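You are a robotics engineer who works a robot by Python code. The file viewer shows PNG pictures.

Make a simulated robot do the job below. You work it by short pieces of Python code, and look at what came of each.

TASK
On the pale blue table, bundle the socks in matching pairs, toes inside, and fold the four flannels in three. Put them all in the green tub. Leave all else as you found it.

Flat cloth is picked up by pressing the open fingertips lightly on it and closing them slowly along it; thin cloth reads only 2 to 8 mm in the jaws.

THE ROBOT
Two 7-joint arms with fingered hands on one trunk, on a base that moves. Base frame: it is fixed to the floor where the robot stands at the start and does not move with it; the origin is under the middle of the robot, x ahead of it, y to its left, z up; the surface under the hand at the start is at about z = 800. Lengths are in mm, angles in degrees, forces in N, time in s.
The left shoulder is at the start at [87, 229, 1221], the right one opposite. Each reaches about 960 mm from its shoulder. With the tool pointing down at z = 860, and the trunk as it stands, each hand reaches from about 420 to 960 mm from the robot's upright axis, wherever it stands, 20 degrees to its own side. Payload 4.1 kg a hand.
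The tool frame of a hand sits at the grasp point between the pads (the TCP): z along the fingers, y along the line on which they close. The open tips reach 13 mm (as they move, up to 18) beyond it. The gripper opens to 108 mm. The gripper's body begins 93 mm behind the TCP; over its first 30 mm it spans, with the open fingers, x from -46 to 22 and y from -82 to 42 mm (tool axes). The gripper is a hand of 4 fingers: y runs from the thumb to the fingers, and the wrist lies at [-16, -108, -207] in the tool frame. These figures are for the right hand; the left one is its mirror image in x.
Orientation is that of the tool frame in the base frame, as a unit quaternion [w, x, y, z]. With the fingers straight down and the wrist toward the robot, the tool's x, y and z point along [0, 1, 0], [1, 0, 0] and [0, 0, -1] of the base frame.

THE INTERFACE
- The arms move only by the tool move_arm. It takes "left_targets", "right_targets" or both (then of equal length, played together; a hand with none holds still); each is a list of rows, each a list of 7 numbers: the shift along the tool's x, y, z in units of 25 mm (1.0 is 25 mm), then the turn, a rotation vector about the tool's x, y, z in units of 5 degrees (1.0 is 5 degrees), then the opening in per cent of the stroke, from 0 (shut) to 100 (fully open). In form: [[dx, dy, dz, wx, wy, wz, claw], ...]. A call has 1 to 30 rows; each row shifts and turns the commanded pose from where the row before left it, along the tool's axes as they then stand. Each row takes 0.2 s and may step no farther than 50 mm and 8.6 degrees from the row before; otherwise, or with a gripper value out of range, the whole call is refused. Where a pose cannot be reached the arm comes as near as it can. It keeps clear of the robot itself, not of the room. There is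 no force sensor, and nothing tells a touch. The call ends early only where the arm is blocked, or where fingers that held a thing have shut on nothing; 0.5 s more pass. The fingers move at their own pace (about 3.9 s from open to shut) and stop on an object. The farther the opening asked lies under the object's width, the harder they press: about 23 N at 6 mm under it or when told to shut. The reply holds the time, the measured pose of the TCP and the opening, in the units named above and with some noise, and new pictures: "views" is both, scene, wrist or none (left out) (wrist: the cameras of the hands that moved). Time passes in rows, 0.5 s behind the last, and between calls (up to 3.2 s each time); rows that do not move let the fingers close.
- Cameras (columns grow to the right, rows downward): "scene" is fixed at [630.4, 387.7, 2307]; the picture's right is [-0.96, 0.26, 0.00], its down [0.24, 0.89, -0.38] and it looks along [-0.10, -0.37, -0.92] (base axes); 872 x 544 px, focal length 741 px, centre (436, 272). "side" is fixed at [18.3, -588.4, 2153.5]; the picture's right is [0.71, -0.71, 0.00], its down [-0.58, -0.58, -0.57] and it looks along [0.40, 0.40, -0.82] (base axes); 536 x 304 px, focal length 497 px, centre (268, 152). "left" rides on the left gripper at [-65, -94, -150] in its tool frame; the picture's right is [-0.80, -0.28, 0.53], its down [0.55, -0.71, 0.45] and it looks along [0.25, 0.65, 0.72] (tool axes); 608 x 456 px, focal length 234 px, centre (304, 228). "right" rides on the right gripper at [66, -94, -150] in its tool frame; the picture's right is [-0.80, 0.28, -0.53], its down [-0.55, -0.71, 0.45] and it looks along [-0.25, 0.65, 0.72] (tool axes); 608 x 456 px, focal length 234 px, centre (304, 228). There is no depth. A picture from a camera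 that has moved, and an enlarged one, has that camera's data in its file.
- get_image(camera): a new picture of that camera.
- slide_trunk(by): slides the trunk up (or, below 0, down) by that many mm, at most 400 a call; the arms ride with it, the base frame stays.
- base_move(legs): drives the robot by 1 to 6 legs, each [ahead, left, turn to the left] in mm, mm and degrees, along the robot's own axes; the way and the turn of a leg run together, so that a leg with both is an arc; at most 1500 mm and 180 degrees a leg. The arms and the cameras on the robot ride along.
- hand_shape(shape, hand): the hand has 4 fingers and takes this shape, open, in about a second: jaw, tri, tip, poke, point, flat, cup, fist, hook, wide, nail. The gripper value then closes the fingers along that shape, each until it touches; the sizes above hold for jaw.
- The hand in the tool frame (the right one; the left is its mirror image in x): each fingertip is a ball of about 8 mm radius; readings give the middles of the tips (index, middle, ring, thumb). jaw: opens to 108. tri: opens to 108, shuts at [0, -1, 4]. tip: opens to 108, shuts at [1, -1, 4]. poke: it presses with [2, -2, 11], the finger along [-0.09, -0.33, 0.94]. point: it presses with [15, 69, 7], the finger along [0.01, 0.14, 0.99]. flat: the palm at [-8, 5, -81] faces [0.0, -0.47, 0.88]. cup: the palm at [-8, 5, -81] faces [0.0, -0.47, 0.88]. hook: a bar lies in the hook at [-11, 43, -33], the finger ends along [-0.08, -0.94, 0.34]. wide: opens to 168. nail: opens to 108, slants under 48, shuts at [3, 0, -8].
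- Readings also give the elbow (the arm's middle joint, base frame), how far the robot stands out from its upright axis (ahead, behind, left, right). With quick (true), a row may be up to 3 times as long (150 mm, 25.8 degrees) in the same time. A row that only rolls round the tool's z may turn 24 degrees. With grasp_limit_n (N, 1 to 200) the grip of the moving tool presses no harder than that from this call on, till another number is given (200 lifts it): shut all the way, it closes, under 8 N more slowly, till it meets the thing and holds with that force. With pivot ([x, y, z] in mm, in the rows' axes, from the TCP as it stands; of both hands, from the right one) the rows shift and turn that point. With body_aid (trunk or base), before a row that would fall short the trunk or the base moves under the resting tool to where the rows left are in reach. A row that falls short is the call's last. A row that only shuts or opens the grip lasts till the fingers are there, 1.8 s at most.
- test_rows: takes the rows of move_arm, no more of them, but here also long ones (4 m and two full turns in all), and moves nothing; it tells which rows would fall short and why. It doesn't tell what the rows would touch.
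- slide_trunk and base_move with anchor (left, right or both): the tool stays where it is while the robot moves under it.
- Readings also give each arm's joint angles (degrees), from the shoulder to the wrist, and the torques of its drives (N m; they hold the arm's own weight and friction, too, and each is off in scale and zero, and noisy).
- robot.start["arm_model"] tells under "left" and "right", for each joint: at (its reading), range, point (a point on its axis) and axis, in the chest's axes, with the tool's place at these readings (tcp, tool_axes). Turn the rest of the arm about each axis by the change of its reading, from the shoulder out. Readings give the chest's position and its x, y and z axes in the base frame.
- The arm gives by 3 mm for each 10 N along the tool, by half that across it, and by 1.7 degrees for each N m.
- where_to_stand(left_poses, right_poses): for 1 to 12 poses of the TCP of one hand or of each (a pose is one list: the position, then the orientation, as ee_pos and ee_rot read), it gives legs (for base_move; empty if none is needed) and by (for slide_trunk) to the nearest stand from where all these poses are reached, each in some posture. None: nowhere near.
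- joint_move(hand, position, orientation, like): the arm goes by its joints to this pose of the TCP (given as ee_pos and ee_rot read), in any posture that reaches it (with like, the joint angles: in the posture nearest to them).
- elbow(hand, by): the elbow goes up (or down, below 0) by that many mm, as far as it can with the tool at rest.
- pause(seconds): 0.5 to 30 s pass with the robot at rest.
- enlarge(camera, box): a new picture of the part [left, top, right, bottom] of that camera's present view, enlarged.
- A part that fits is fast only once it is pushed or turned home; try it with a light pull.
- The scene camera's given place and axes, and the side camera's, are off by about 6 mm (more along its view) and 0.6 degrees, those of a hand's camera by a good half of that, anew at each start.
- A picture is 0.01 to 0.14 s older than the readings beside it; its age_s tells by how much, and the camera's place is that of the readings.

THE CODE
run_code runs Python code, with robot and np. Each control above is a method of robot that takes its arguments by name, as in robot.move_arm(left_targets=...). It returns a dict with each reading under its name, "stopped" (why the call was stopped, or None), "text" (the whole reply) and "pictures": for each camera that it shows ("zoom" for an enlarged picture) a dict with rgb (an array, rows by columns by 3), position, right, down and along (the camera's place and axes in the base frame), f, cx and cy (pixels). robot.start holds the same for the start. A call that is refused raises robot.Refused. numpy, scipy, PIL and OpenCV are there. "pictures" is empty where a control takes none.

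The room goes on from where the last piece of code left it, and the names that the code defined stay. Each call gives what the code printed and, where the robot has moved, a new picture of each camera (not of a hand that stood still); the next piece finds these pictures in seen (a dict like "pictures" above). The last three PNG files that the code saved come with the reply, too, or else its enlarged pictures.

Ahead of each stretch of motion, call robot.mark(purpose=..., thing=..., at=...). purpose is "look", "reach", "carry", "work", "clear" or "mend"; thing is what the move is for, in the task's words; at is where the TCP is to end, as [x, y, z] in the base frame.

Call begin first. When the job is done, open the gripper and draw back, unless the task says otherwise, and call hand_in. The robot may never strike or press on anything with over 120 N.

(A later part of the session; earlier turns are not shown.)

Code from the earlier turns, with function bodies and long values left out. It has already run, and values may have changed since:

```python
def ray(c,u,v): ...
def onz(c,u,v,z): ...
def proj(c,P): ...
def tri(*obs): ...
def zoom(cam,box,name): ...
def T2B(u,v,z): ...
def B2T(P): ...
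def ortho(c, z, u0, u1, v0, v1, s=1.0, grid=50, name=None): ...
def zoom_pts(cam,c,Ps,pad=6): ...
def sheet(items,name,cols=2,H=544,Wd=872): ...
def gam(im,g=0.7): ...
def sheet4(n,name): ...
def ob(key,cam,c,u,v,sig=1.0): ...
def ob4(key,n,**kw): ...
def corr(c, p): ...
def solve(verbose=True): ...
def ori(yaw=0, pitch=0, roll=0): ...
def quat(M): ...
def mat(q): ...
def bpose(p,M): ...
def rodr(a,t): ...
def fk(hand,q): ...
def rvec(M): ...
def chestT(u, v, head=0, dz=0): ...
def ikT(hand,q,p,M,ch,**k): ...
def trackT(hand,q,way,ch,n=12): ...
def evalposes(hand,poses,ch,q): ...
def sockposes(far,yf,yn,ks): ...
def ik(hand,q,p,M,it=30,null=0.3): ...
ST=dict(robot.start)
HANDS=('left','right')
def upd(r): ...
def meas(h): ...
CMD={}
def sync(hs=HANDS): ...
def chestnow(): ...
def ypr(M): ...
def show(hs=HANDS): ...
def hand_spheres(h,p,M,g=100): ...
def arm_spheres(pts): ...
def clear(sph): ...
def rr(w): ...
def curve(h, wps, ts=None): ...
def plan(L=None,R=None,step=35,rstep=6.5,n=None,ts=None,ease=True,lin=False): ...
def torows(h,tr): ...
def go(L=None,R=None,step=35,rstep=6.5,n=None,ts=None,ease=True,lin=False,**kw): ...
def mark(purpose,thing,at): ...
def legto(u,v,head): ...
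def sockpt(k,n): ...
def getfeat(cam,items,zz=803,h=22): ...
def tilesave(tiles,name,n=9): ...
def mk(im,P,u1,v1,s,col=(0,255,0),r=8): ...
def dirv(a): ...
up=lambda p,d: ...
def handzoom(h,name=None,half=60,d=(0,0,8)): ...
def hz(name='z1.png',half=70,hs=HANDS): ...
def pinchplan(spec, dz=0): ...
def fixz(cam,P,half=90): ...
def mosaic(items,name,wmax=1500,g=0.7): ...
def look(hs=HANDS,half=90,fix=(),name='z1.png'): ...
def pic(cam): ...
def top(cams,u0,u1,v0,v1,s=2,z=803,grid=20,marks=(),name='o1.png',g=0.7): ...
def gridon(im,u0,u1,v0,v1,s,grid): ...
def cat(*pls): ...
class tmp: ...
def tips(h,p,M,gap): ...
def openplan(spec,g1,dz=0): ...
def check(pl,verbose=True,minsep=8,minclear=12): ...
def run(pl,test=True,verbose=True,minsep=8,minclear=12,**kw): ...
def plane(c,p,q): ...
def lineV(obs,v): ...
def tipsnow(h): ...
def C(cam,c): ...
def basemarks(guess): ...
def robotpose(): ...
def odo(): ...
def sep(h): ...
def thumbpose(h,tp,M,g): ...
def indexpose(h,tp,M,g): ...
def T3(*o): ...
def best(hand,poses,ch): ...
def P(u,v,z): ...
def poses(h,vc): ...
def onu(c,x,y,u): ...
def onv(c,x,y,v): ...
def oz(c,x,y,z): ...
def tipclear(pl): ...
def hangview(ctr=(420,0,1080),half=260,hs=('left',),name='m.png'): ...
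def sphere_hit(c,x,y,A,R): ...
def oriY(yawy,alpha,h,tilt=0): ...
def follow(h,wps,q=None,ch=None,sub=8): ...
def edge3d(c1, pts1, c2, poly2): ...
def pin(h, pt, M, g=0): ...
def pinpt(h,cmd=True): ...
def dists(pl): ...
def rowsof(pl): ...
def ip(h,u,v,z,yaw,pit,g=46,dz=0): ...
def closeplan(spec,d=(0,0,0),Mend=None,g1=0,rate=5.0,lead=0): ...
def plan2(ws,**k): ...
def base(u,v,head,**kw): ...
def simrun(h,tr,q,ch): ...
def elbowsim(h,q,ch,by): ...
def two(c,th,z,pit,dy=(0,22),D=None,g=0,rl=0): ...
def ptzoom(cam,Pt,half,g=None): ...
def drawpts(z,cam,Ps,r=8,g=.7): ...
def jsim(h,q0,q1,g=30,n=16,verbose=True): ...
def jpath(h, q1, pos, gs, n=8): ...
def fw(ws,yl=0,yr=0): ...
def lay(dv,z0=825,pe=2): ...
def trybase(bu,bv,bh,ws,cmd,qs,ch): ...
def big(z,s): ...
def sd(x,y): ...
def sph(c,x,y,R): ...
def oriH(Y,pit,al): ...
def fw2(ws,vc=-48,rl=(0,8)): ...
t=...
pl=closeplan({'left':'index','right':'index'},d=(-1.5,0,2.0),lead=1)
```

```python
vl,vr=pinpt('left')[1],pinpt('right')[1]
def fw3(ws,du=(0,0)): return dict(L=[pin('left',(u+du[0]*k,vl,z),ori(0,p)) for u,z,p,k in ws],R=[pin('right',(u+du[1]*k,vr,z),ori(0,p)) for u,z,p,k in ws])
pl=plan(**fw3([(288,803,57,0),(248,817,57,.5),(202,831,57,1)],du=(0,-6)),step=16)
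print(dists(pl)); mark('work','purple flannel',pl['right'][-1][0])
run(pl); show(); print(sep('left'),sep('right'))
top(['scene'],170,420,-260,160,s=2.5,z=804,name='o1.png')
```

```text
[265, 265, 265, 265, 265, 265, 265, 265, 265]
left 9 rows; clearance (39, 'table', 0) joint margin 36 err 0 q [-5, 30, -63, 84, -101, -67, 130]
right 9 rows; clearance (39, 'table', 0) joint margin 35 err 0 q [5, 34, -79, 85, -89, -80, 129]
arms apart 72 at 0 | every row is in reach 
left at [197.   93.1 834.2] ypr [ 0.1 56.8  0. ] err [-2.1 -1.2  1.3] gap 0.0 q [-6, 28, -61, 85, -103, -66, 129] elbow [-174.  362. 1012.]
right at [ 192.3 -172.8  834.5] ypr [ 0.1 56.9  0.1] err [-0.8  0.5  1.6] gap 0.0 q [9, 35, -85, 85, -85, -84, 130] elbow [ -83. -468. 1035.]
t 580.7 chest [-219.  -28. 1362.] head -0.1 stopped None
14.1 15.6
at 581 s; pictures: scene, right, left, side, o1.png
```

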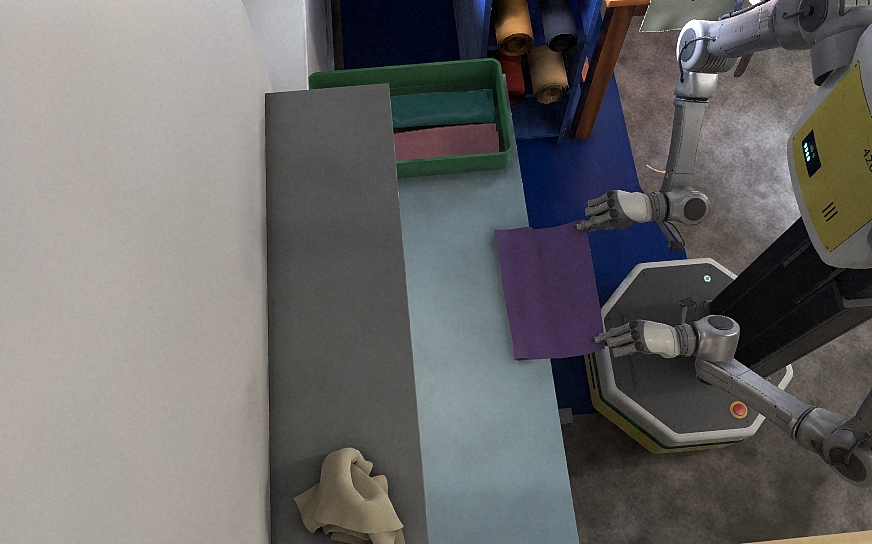

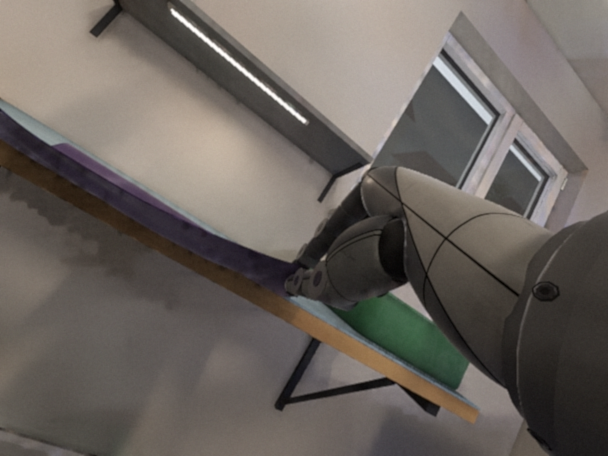

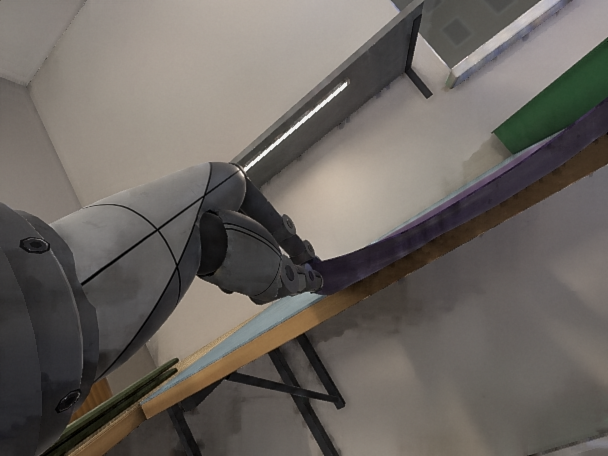

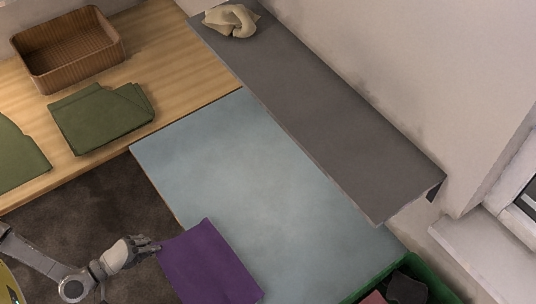

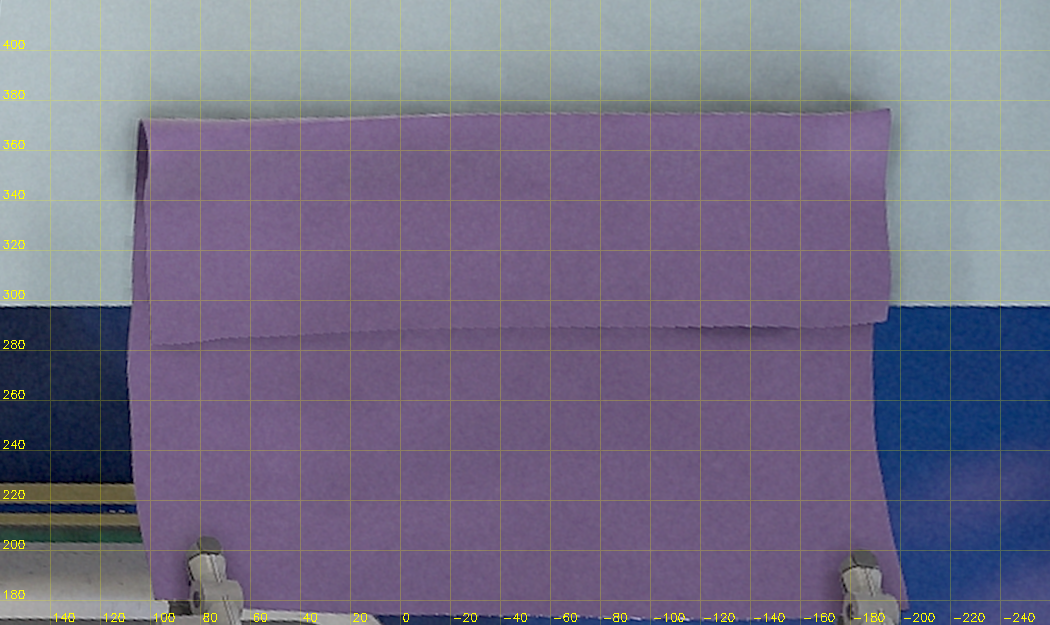

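```python
ws=[(201,836,57,1,0),(215,859,50,1,0),(247,876,36,.5,-1),(288,876,19,0,-2),(321,857,5,-.5,-3),(338,821,-3,-.7,-3)]
pl=plan(L=[pin('left',(u,vl+dv,z),ori(0,p)) for u,z,p,k,dv in ws],R=[pin('right',(u-6*k,vr+dv,z),ori(0,p)) for u,z,p,k,dv in ws],step=17)
print(dists(pl),tipclear(pl)); mark('work','purple flannel',pl['right'][-1][0])
run(pl); show(); print(sep('left'),sep('right'))
top(['scene','side'],220,460,-260,160,s=2,z=808,name='o1.png')
look(half=90)
```

```text
[265, 265, 265, 265, 265, 265, 265, 265, 265, 265, 265, 265, 265, 265] {'left': (13, 'table', 13, 0), 'right': (13, 'table', 13, 0)}
left 14 rows; clearance (48, 'table', 13) joint margin 33 err 0 q [16, 23, -48, 100, 0, -72, 57]
right 14 rows; clearance (48, 'table', 13) joint margin 31 err 0 q [28, 36, -67, 101, 7, -68, 76]
arms apart 72 at 7 | every row is in reach 
left at [336.4  90.  825.9] ypr [-0.2 -3.  -0.2] err [-1.8 -1.3  1.4] gap 0.0 q [16, 22, -48, 100, -1, -73, 57] elbow [ -14.  323. 1019.]
right at [ 341.3 -175.1  825.3] ypr [-0.1 -3.   0.3] err [-1.1  1.2  0.8] gap 0.0 q [32, 40, -73, 103, 8, -66, 82] elbow [  67. -475. 1108.]
t 584.0 chest [-217.  -28. 1362.] head -0.1 stopped None
14.0 15.2
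at 584 s; pictures: scene, right, left, side, o1.png, z1.png
```

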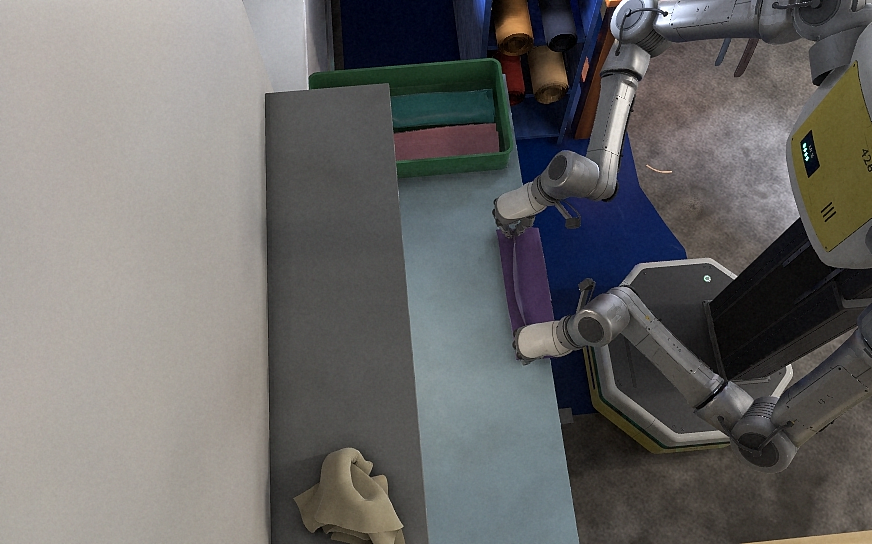

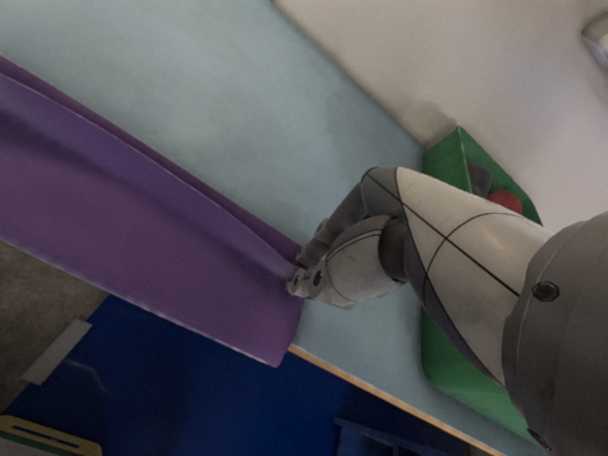

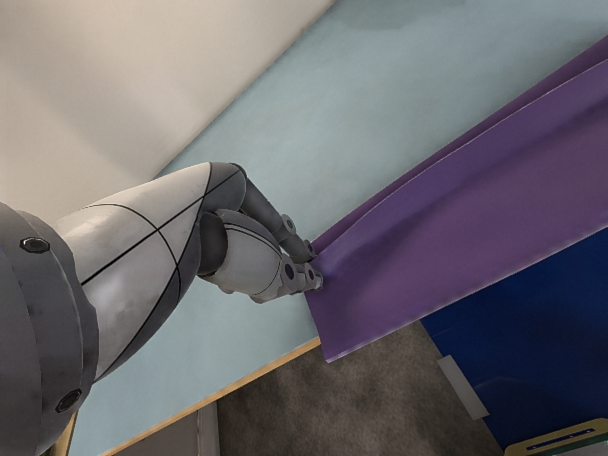

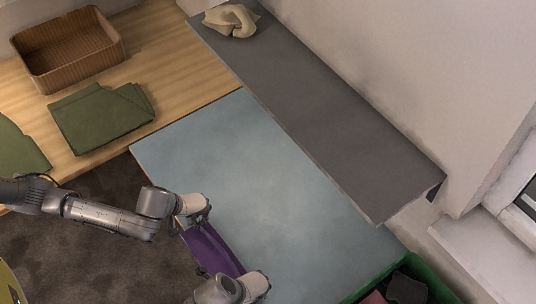

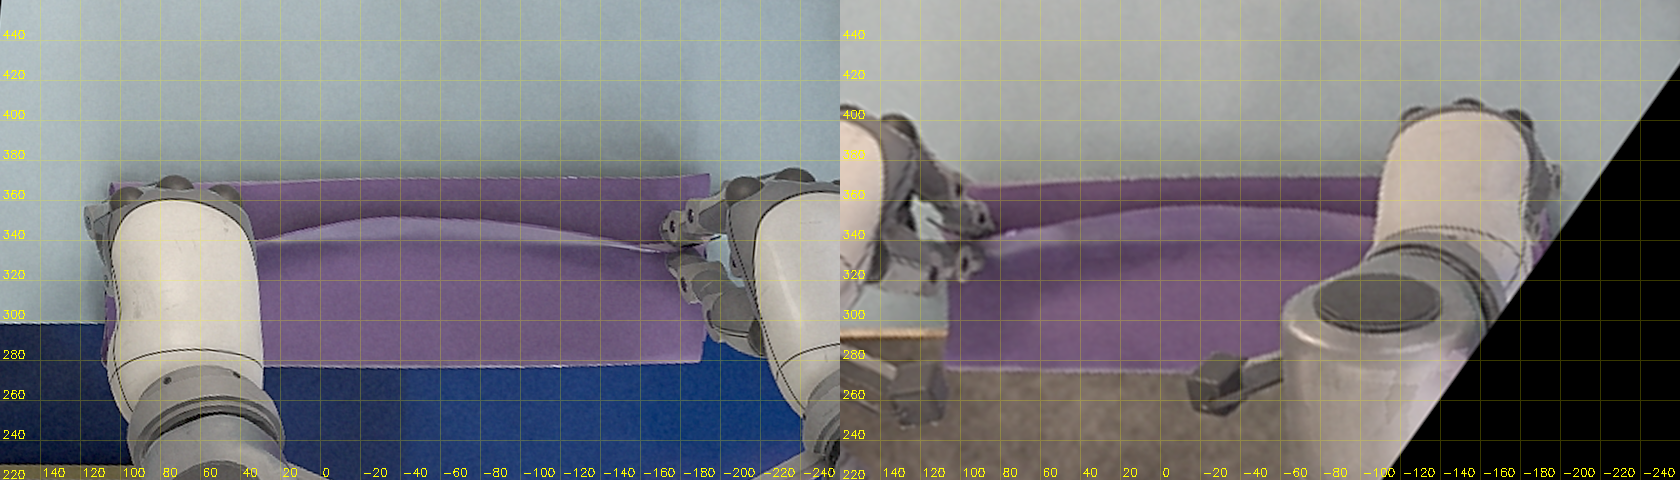

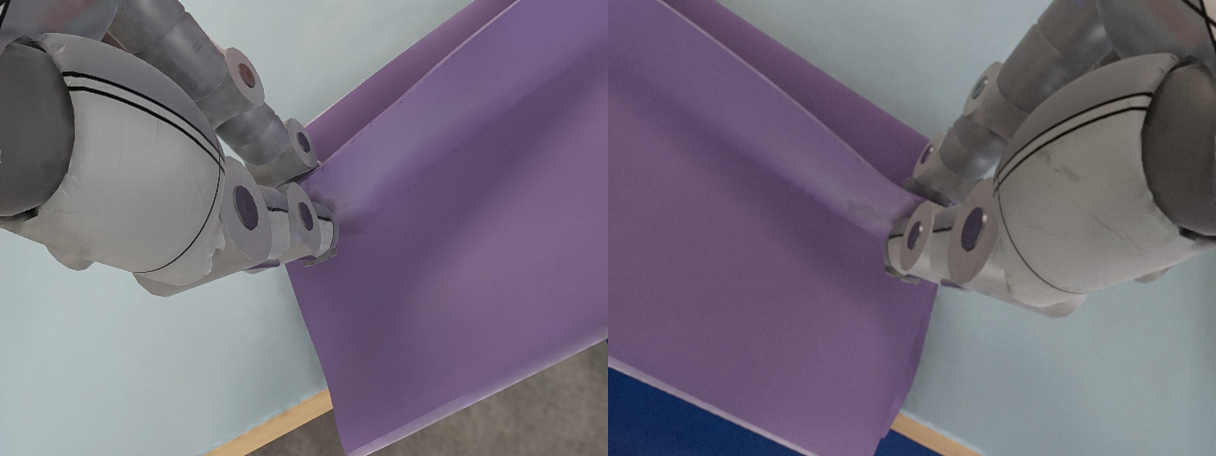

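```python
with tmp() as t:
    t.add(closeplan({'left':'thumb','right':'thumb'},d=(6,0,2),g1=24,rate=6))
    pL,ML,gL=CMD['left']; pR,MR,gR=CMD['right']
    L=[(pL+[7,0,9],ML,30),(pL+[1,-2,34],ori(4,6),40),ip('left',345,82,868,14,24,48),ip('left',303,78,856,26,44,48)]
    R=[(pR+[7,0,9],MR,30),(pR+[1,6,34],ori(3,6),40),ip('right',345,-156,868,10,24,48),ip('right',302,-136,856,19,44,48)]
    t.add(plan(L=L,R=R,step=22))
pl=t.pl
print(tipclear(pl)); mark('reach','purple flannel',ip('right',303,-133,807.5,22,50,48)[0])
run(pl); show()
top(['scene','side'],220,460,-260,160,s=2,z=808,name='o1.png')
```

```text
{'left': (13, 'table', 0, 0), 'right': (13, 'table', 0, 0)}
left 15 rows; clearance (48, 'table', 0) joint margin 33 err 0 q [1, 10, -56, 79, -78, -78, 107]
right 15 rows; clearance (48, 'table', 0) joint margin 38 err 0 q [10, 40, -69, 90, -85, -44, 127]
arms apart 30 at 14 | every row is in reach 
left at [275.7  65.5 836.8] ypr [26.  43.9 -0.1] err [-2.3 -1.8  1.5] gap 49.0 q [2, 10, -59, 80, -76, -81, 107] elbow [-113.  247.  980.]
right at [ 275.1 -144.9  836. ] ypr [19.1 44.2  0.1] err [-1.6  1.2  0.7] gap 52.0 q [13, 42, -73, 90, -83, -48, 129] elbow [ -50. -501. 1065.]
t 587.5 chest [-218.  -29. 1361.] head -0.1 stopped None
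at 587 s; pictures: scene, right, left, side, o1.png
```

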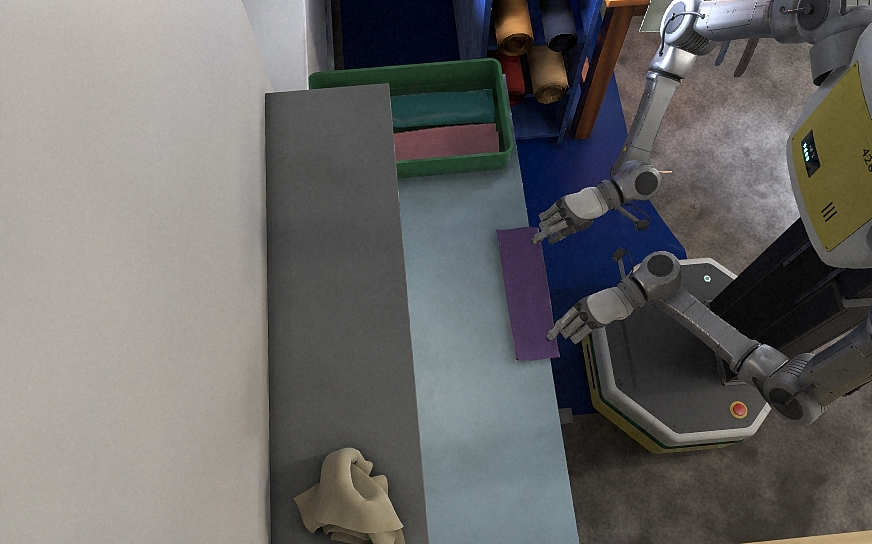

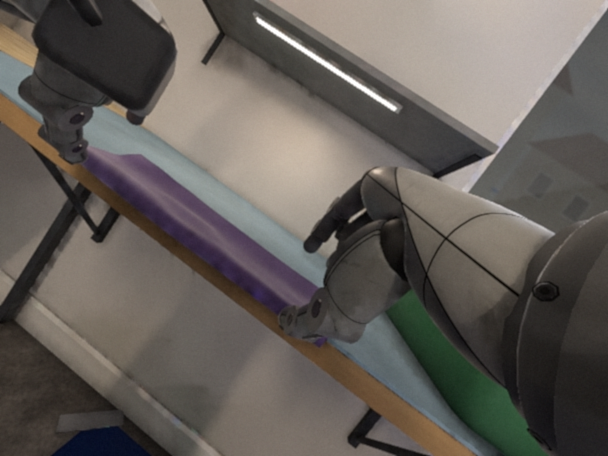

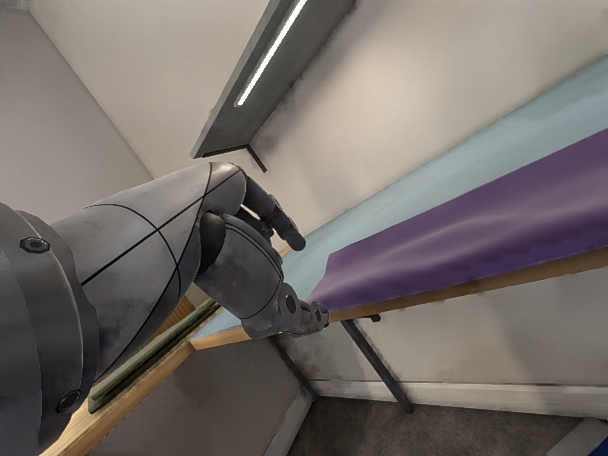

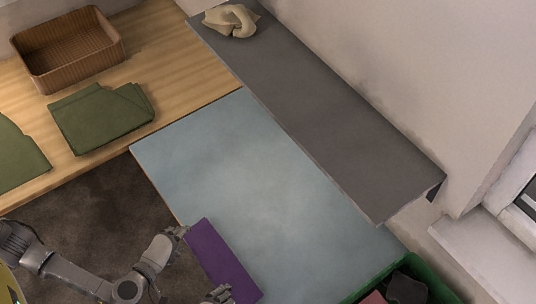

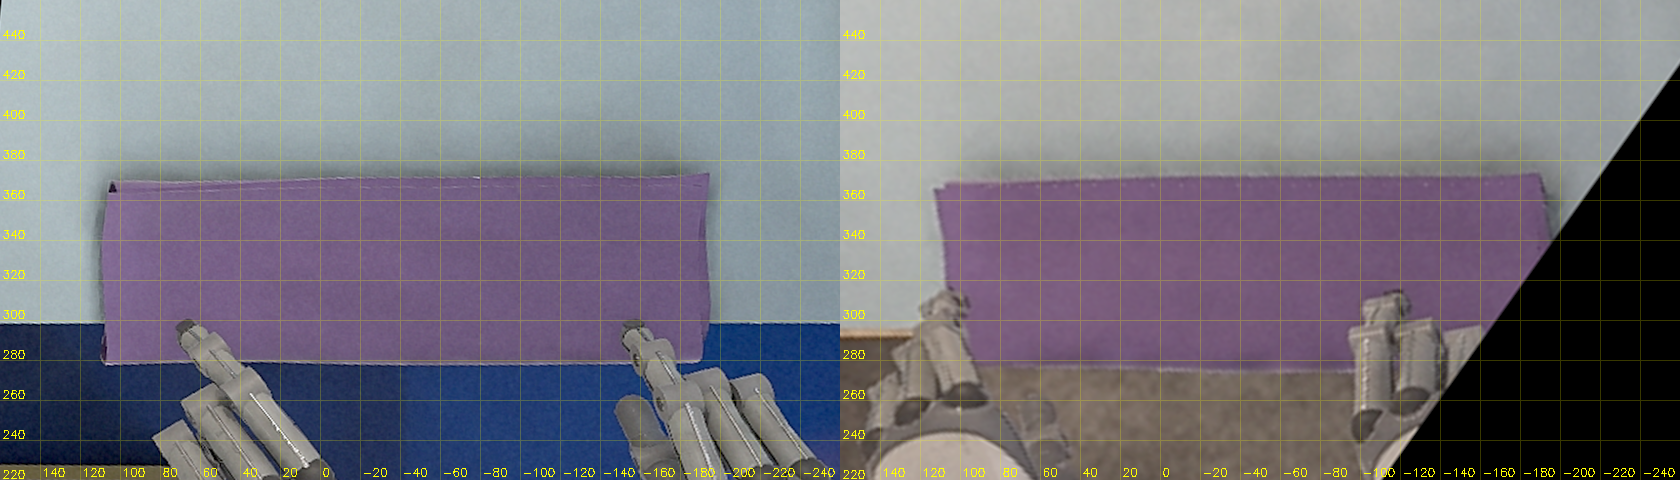

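```python
with tmp() as t:
    t.add(plan(L=[ip('left',300,77.5,830,30,50,48),ip('left',303.5,77.5,808.2,30,50,48)],R=[ip('right',299,-134,830,22,50,48),ip('right',302.5,-134,808.4,22,50,48)],step=20))
    t.add(closeplan({'left':'index','right':'index'},d=(-3,0,0.8),lead=1))
pl=t.pl
run(pl,grasp_limit_n=10); show()
print(tipsnow('left')[[0,3]].round(1),tipsnow('right')[[0,3]].round(1),sep('left'),sep('right'))
top(['scene'],220,460,-260,160,s=2,z=808,name='o1.png')
look(half=45)
```

```text
left 16 rows; clearance (32, 'table', 4) joint margin 28 err 0 q [4, 6, -54, 64, -84, -81, 118]
right 16 rows; clearance (29, 'table', 4) joint margin 25 err 0 q [18, 38, -78, 77, -94, -52, 144]
arms apart 31 at 0 | every row is in reach 
left at [290.1  71.9 807. ] ypr [30.  50.  -0.1] err [-2.1 -2.3  2.3] gap 0.0 q [5, 6, -58, 65, -81, -85, 118] elbow [-91. 220. 980.]
right at [ 290.3 -137.9  807.6] ypr [22.1 50.2 -0.1] err [-1.5  0.6  2.7] gap 0.0 q [16, 38, -76, 78, -96, -51, 145] elbow [ -27. -479. 1057.]
t 591.2 chest [-219.  -29. 1361.] head -0.1 stopped None
[[300.5  76.7 810.9]
 [288.3  70.1 797.6]] [[ 298.4 -133.7  810.4]
 [ 285.9 -138.7  796.6]] 19.2 19.3
at 592 s; pictures: scene, right, left, side, o1.png, z1.png
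```

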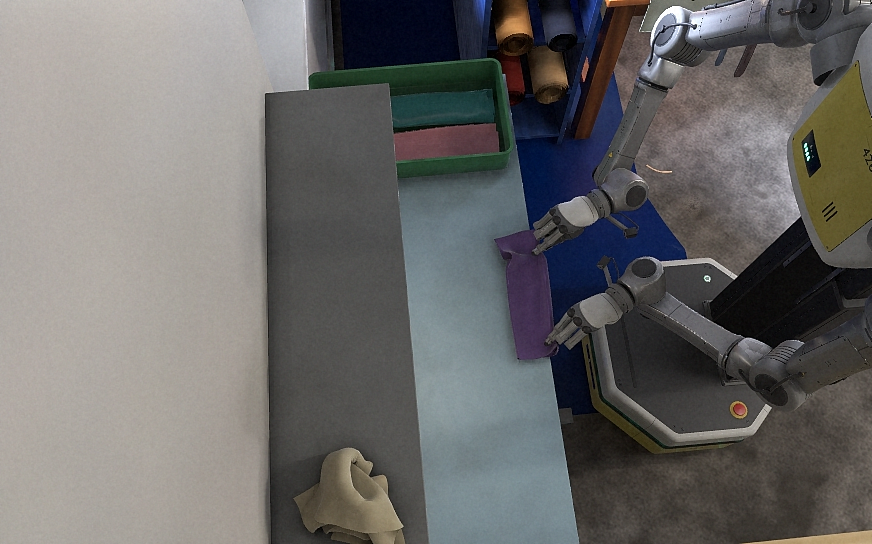

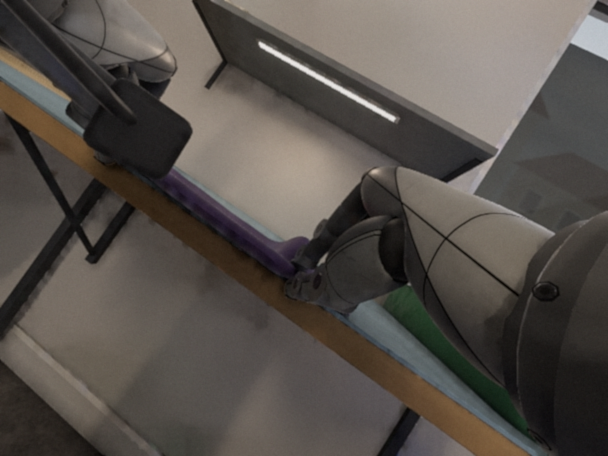

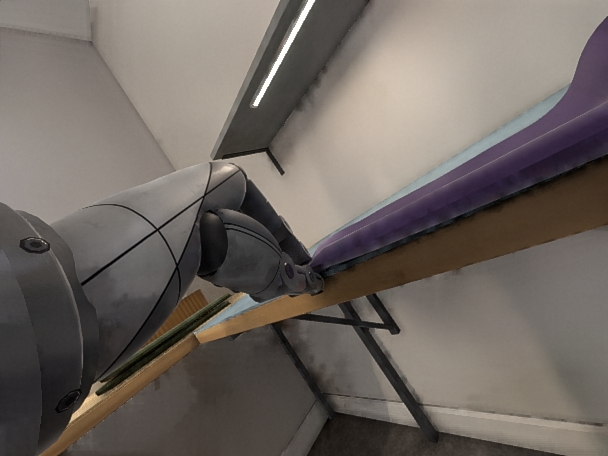

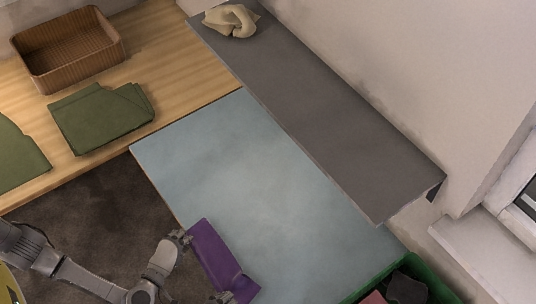

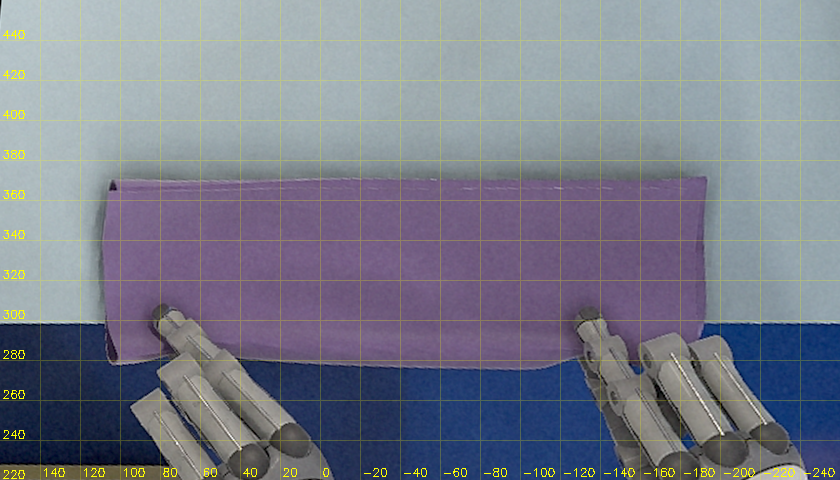

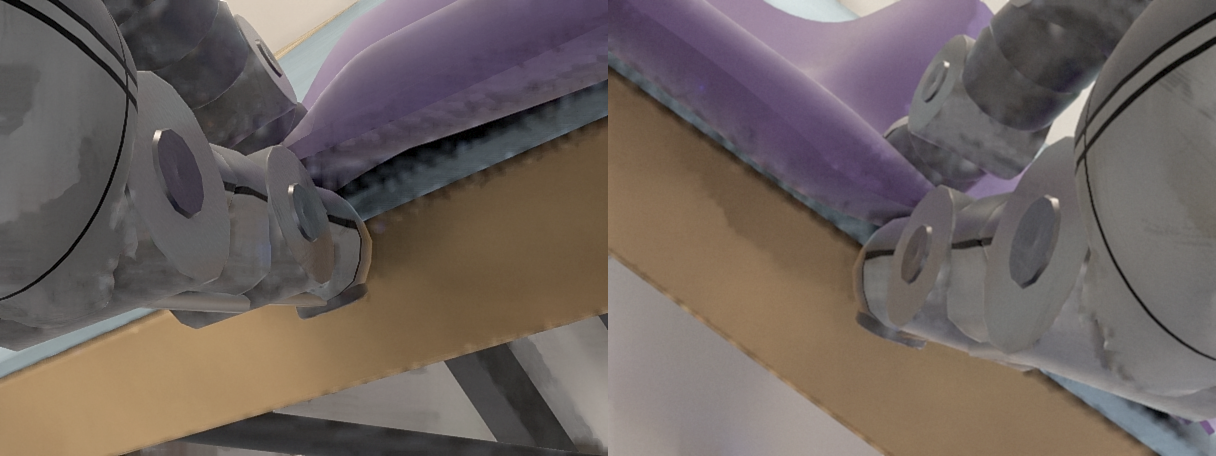

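```python
top(['scene','side'],220,460,-260,160,s=2,z=808,name='o1.png')
look(half=70)
```

```text
at 592 s; pictures: o1.png, z1.png
```

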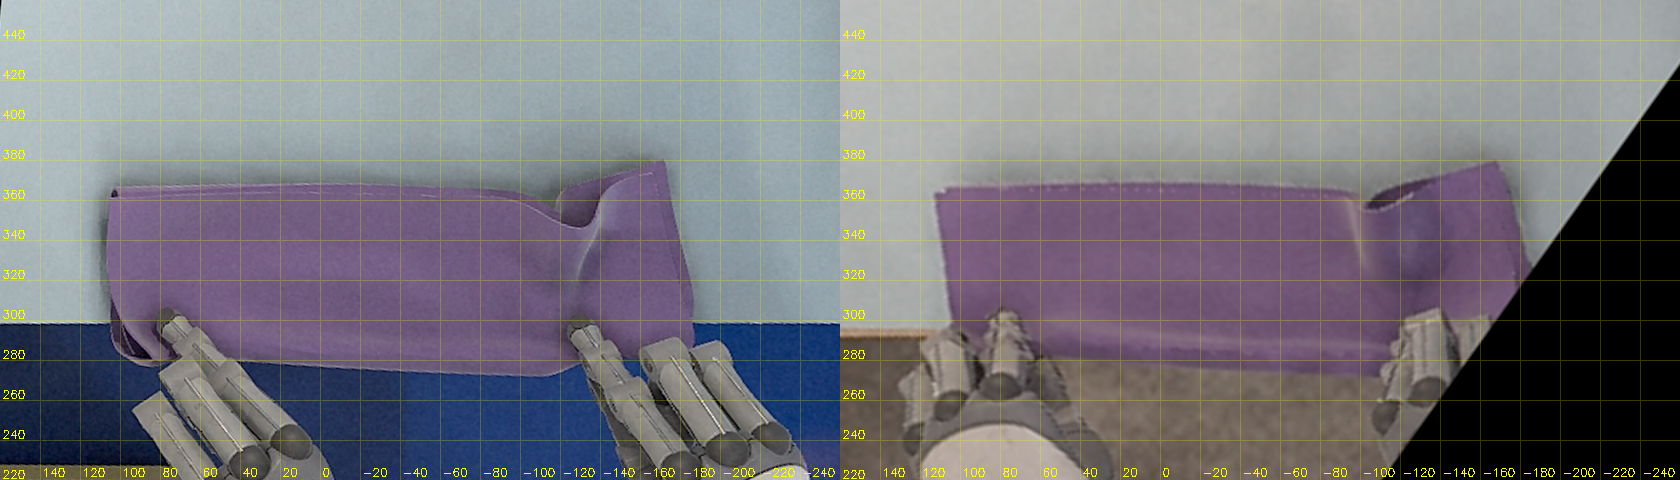

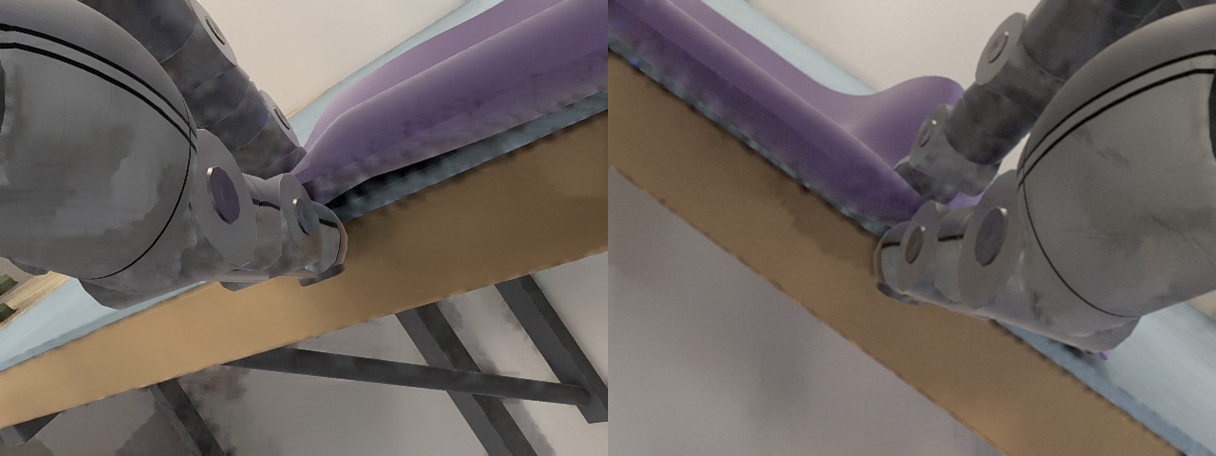

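```python
a,b=pinpt('left'),pinpt('right'); DD=float(np.linalg.norm(a-b)); c0=(a+b)/2; print(a.round(1),b.round(1),DD)
K=dict(dy=(28,24),rl=10)
lift=[two((c0[0]-2,c0[1]),0,811,50,dy=(30,22)),two((318,-32),-2,868,42,dy=(30,22)),two((365,-38),-10,942,32,dy=(29,23),rl=5),two((405,-44),-18,985,26,**K)]
plift=plan2(lift,step=28); print(dists(plift)); check(plift)
ch=chestnow(); qs={h:np.array(simrun(h,plift[h],np.array(ST[h+'_joint angles']),ch)[4],float) for h in HANDS}
LAY=[two((430,-540),-76,980,21,**K),two((501,-553),-90,965,16,**K),two((501,-554),-90,902,11,**K),two((501,-538),-90,874,8,**K),two((501,-518),-90,853,6,**K),two((501,-501),-90,838,4,**K)]
for b_ in ((-105,-125,-42),(-115,-110,-43),(-115,-90,-45)):
    trybase(*b_,LAY,{h:plift[h][-1] for h in HANDS},qs,ch)
```

```text
[295.1  74.6 802.4] [ 293.9 -136.5  802.6] 211.08209732156004
[211, 211, 211, 211, 211, 211, 211, 211, 211, 211, 211]
left 11 rows; clearance (44, 'table', 0) joint margin 29 err 0 q [21, 6, -40, 95, -39, -78, 56]
right 11 rows; clearance (43, 'table', 0) joint margin 27 err 0 q [27, 39, -64, 117, -20, -70, 79]
arms apart 30 at 10 | every row is in reach 
base -105 -125 -42 after [[446.0, -494.0, 984.0], [263.0, -600.0, 983.0]]
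   left 13 ((57, 'shelf', 6), 30, 0, [368.0, -110.0, 1097.0], [39, 21, -43, 61, 18, -43, 22]) (32, 'tubR', 10)
   right 13 ((99, 'tubN', 12), 19, 0, [-1.0, -457.0, 1052.0], [35, -2, -60, 67, -12, -85, 91]) (26, 'tubR', 10)
   {'left': (28, 'tubR', 9, 0), 'right': (28, 'tubR', 9, 0)} 210 211
base -115 -110 -43 after [[430.0, -489.0, 984.0], [245.0, -591.0, 983.0]]
   left 14 ((58, 'shelf', 7), 30, 0, [361.0, -115.0, 1105.0], [41, 21, -43, 56, 20, -41, 21]) (32, 'tubR', 11)
   right 14 ((99, 'tubN', 13), 21, 0, [-3.0, -446.0, 1062.0], [38, -2, -60, 63, -10, -82, 91]) (26, 'tubR', 11)
   {'left': (27, 'tubR', 9, 0), 'right': (27, 'tubR', 9, 0)} 210 211
base -115 -90 -45 after [[416.0, -487.0, 984.0], [228.0, -583.0, 983.0]]
   left 15 ((58, 'shelf', 8), 30, 0, [361.0, -115.0, 1108.0], [41, 20, -42, 54, 20, -40, 22]) (32, 'tubR', 12)
   right 15 ((99, 'tubN', 14), 20, 0, [-4.0, -433.0, 1071.0], [40, -3, -61, 60, -8, -80, 91]) (26, 'tubR', 12)
   {'left': (25, 'tubR', 10, 0), 'right': (25, 'tubR', 10, 0)} 210 212
at 592 s; pictures: scene, side
```

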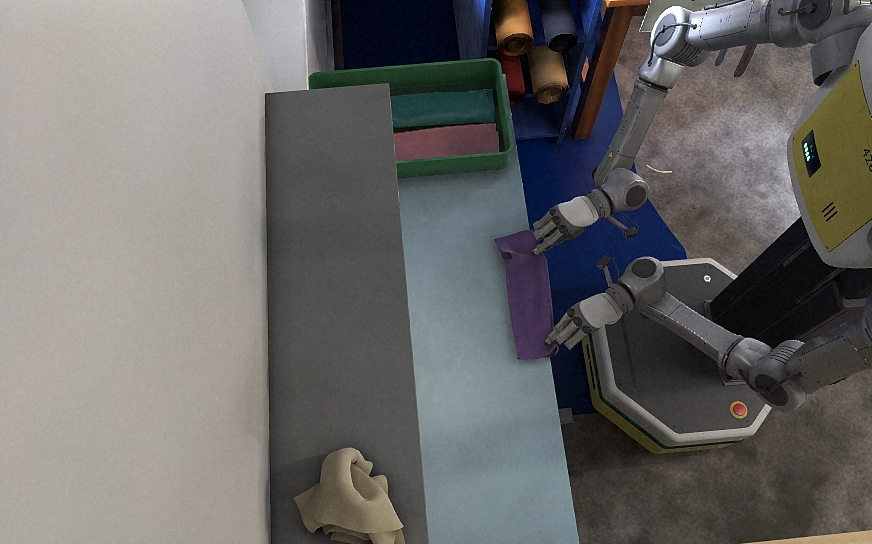

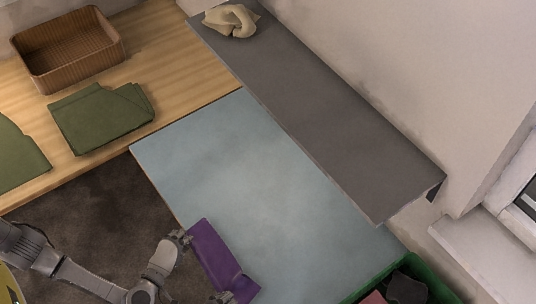

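```python
mark('carry','purple flannel',(396,-501,838))
run(plift,verbose=False); show(); print(sep('left'),sep('right'))
it=[fixz('side',(380,-130,945),110),fixz('scene',(420,-40,950),170),ptzoom('right',(410,-40,950),150),ptzoom('left',(410,-40,950),150)]
print(mosaic(it,'m.png',wmax=1500,g=.55))
```

```text
left at [434.   54.5 990. ] ypr [14.3 26.5  8. ] err [-1.9 -2.1  1.7] gap 0.0 q [26, 12, -49, 96, -34, -85, 63] elbow [  51.  245. 1029.]
right at [ 369.1 -144.5  989.9] ypr [ 6.1 26.  -0.1] err [-1.8  1.2  1.8] gap 0.0 q [29, 42, -67, 118, -20, -70, 83] elbow [  51. -492. 1108.]
t 594.5 chest [-217.  -28. 1361.] head -0.1 stopped None
16.0 16.1
[(0, 0), (536, 0), (0, 544), (608, 544)]
at 595 s; pictures: scene, right, left, side, m.png
```

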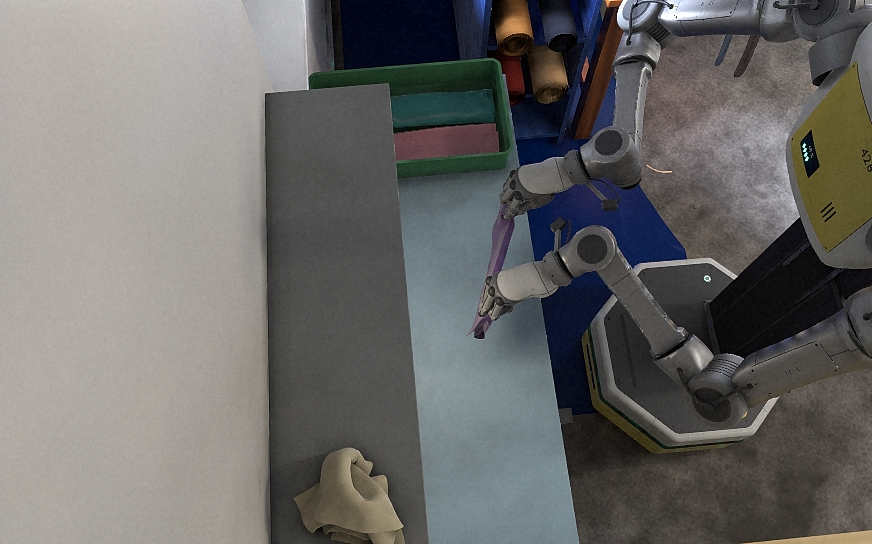

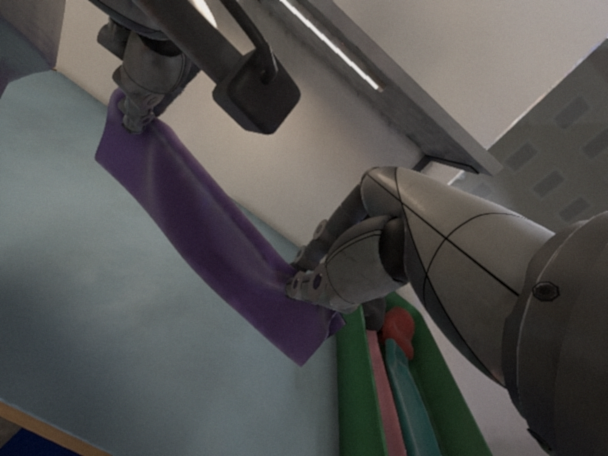

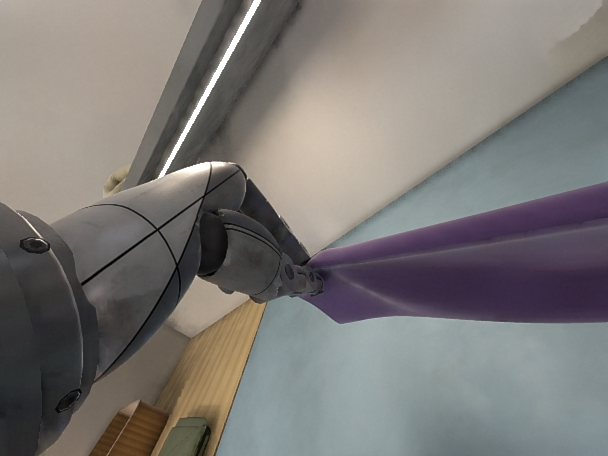

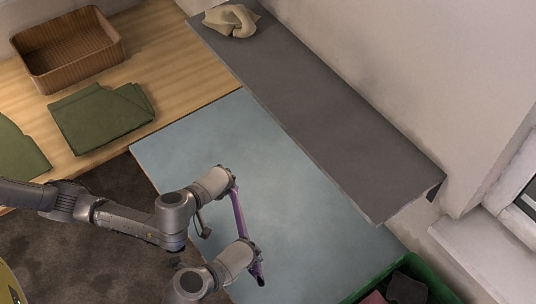

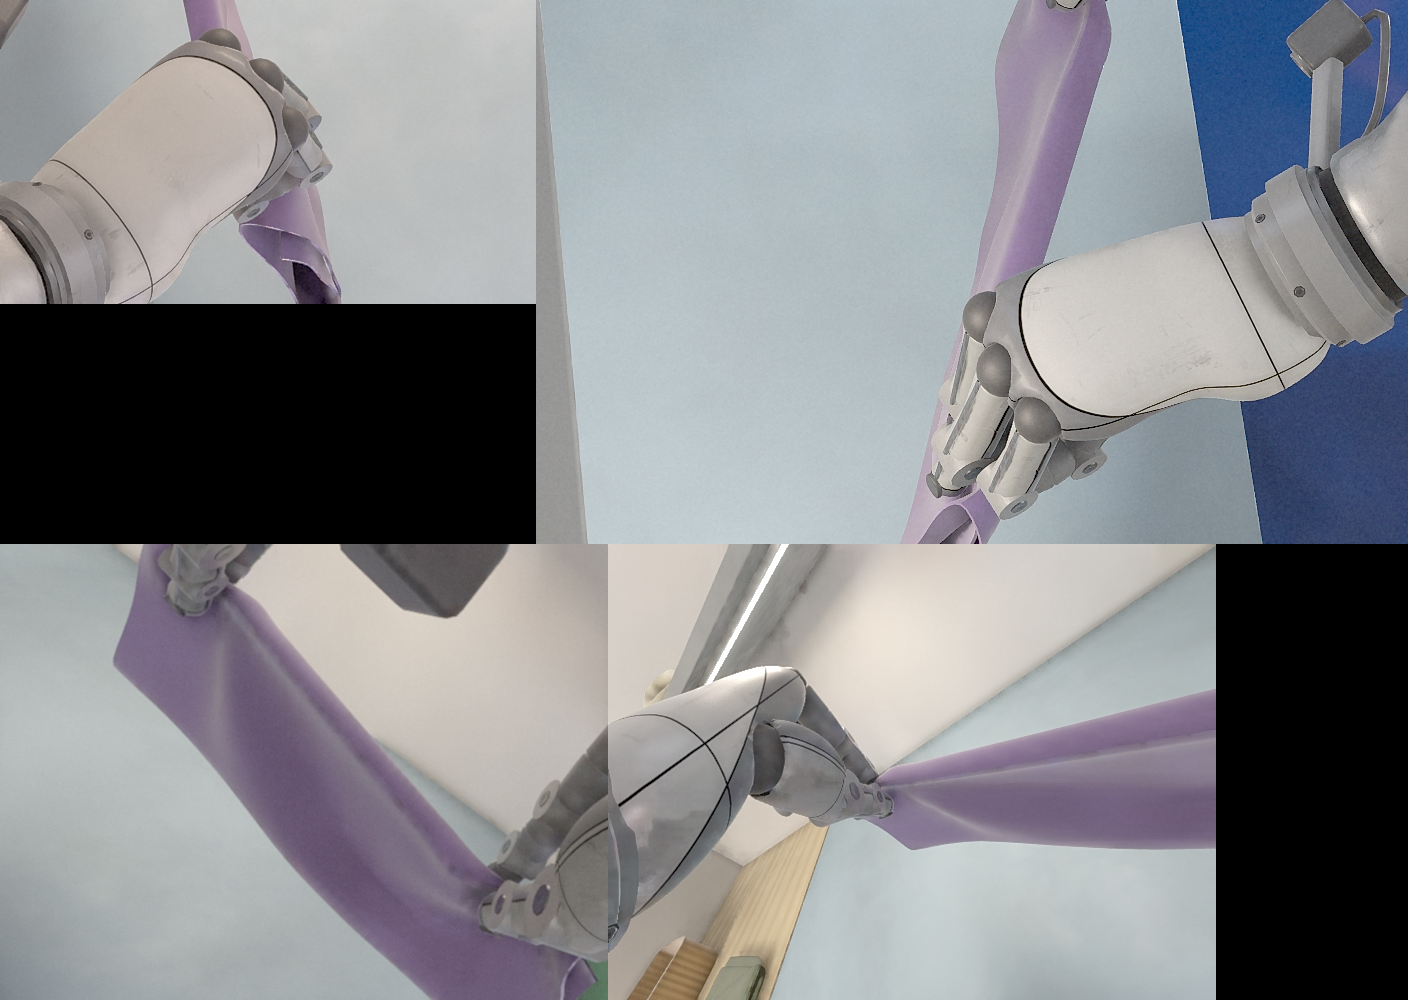

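```python
base(-105,-125,-42)
print(sep('left'),sep('right'),pinpt('left').round(),pinpt('right').round()); DD=float(np.linalg.norm(pinpt('left')-pinpt('right'))); print(DD)
pl=plan2([two((430,-545),-76,982,21,**K),two((501,-551),-90,970,15,**K)],step=30)
print(dists(pl)); run(pl); show()
top(['scene'],300,700,-640,-340,s=2,z=885,name='o1.png')
mosaic([ptzoom('right',(400,-540,860),150),ptzoom('left',(600,-540,860),150)],'m.png',wmax=1800,g=.55)
```

```text
left at [ 434.8 -496.2  990.9] ypr [-28.   26.7   8. ] err [0. 0. 0.] gap 0.0 q [26, 12, -48, 97, -34, -84, 63] elbow [ 282.  -92. 1028.]
right at [ 253.2 -599.9  989.9] ypr [-36.3  26.    0. ] err [0. 0. 0.] gap 0.0 q [29, 41, -68, 118, -20, -71, 82] elbow [-210. -639. 1106.]
t 597.7 chest [-107. -124. 1362.] head -42.4 stopped None
16.0 16.6 [ 436. -498.  988.] [ 255. -600.  987.]
207.73105819750063
[208, 208, 208, 208, 208, 208, 208, 208]
left 8 rows; clearance (47, 'shelf', 7) joint margin 34 err 0 q [43, 29, -47, 76, 15, -46, 35]
right 8 rows; clearance (119, 'tubN', 5) joint margin 18 err 0 q [42, 5, -60, 82, -13, -97, 88]
arms apart 27 at 3 | every row is in reach 
left at [ 604.8 -550.3  972.7] ypr [-59.2  15.4   9.2] err [-0.1 -0.3 -0.8] gap 0.0 q [43, 28, -46, 76, 14, -48, 35] elbow [ 408.  -97. 1128.]
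right at [ 396.8 -550.5  974. ] ypr [-66.2  15.   -0. ] err [1.  0.1 0.6] gap 0.0 q [43, 6, -61, 84, -12, -98, 89] elbow [   6. -519. 1086.]
t 599.9 chest [-104. -124. 1362.] head -42.4 stopped None
at 600 s; pictures: scene, right, left, side, o1.png, m.png
```

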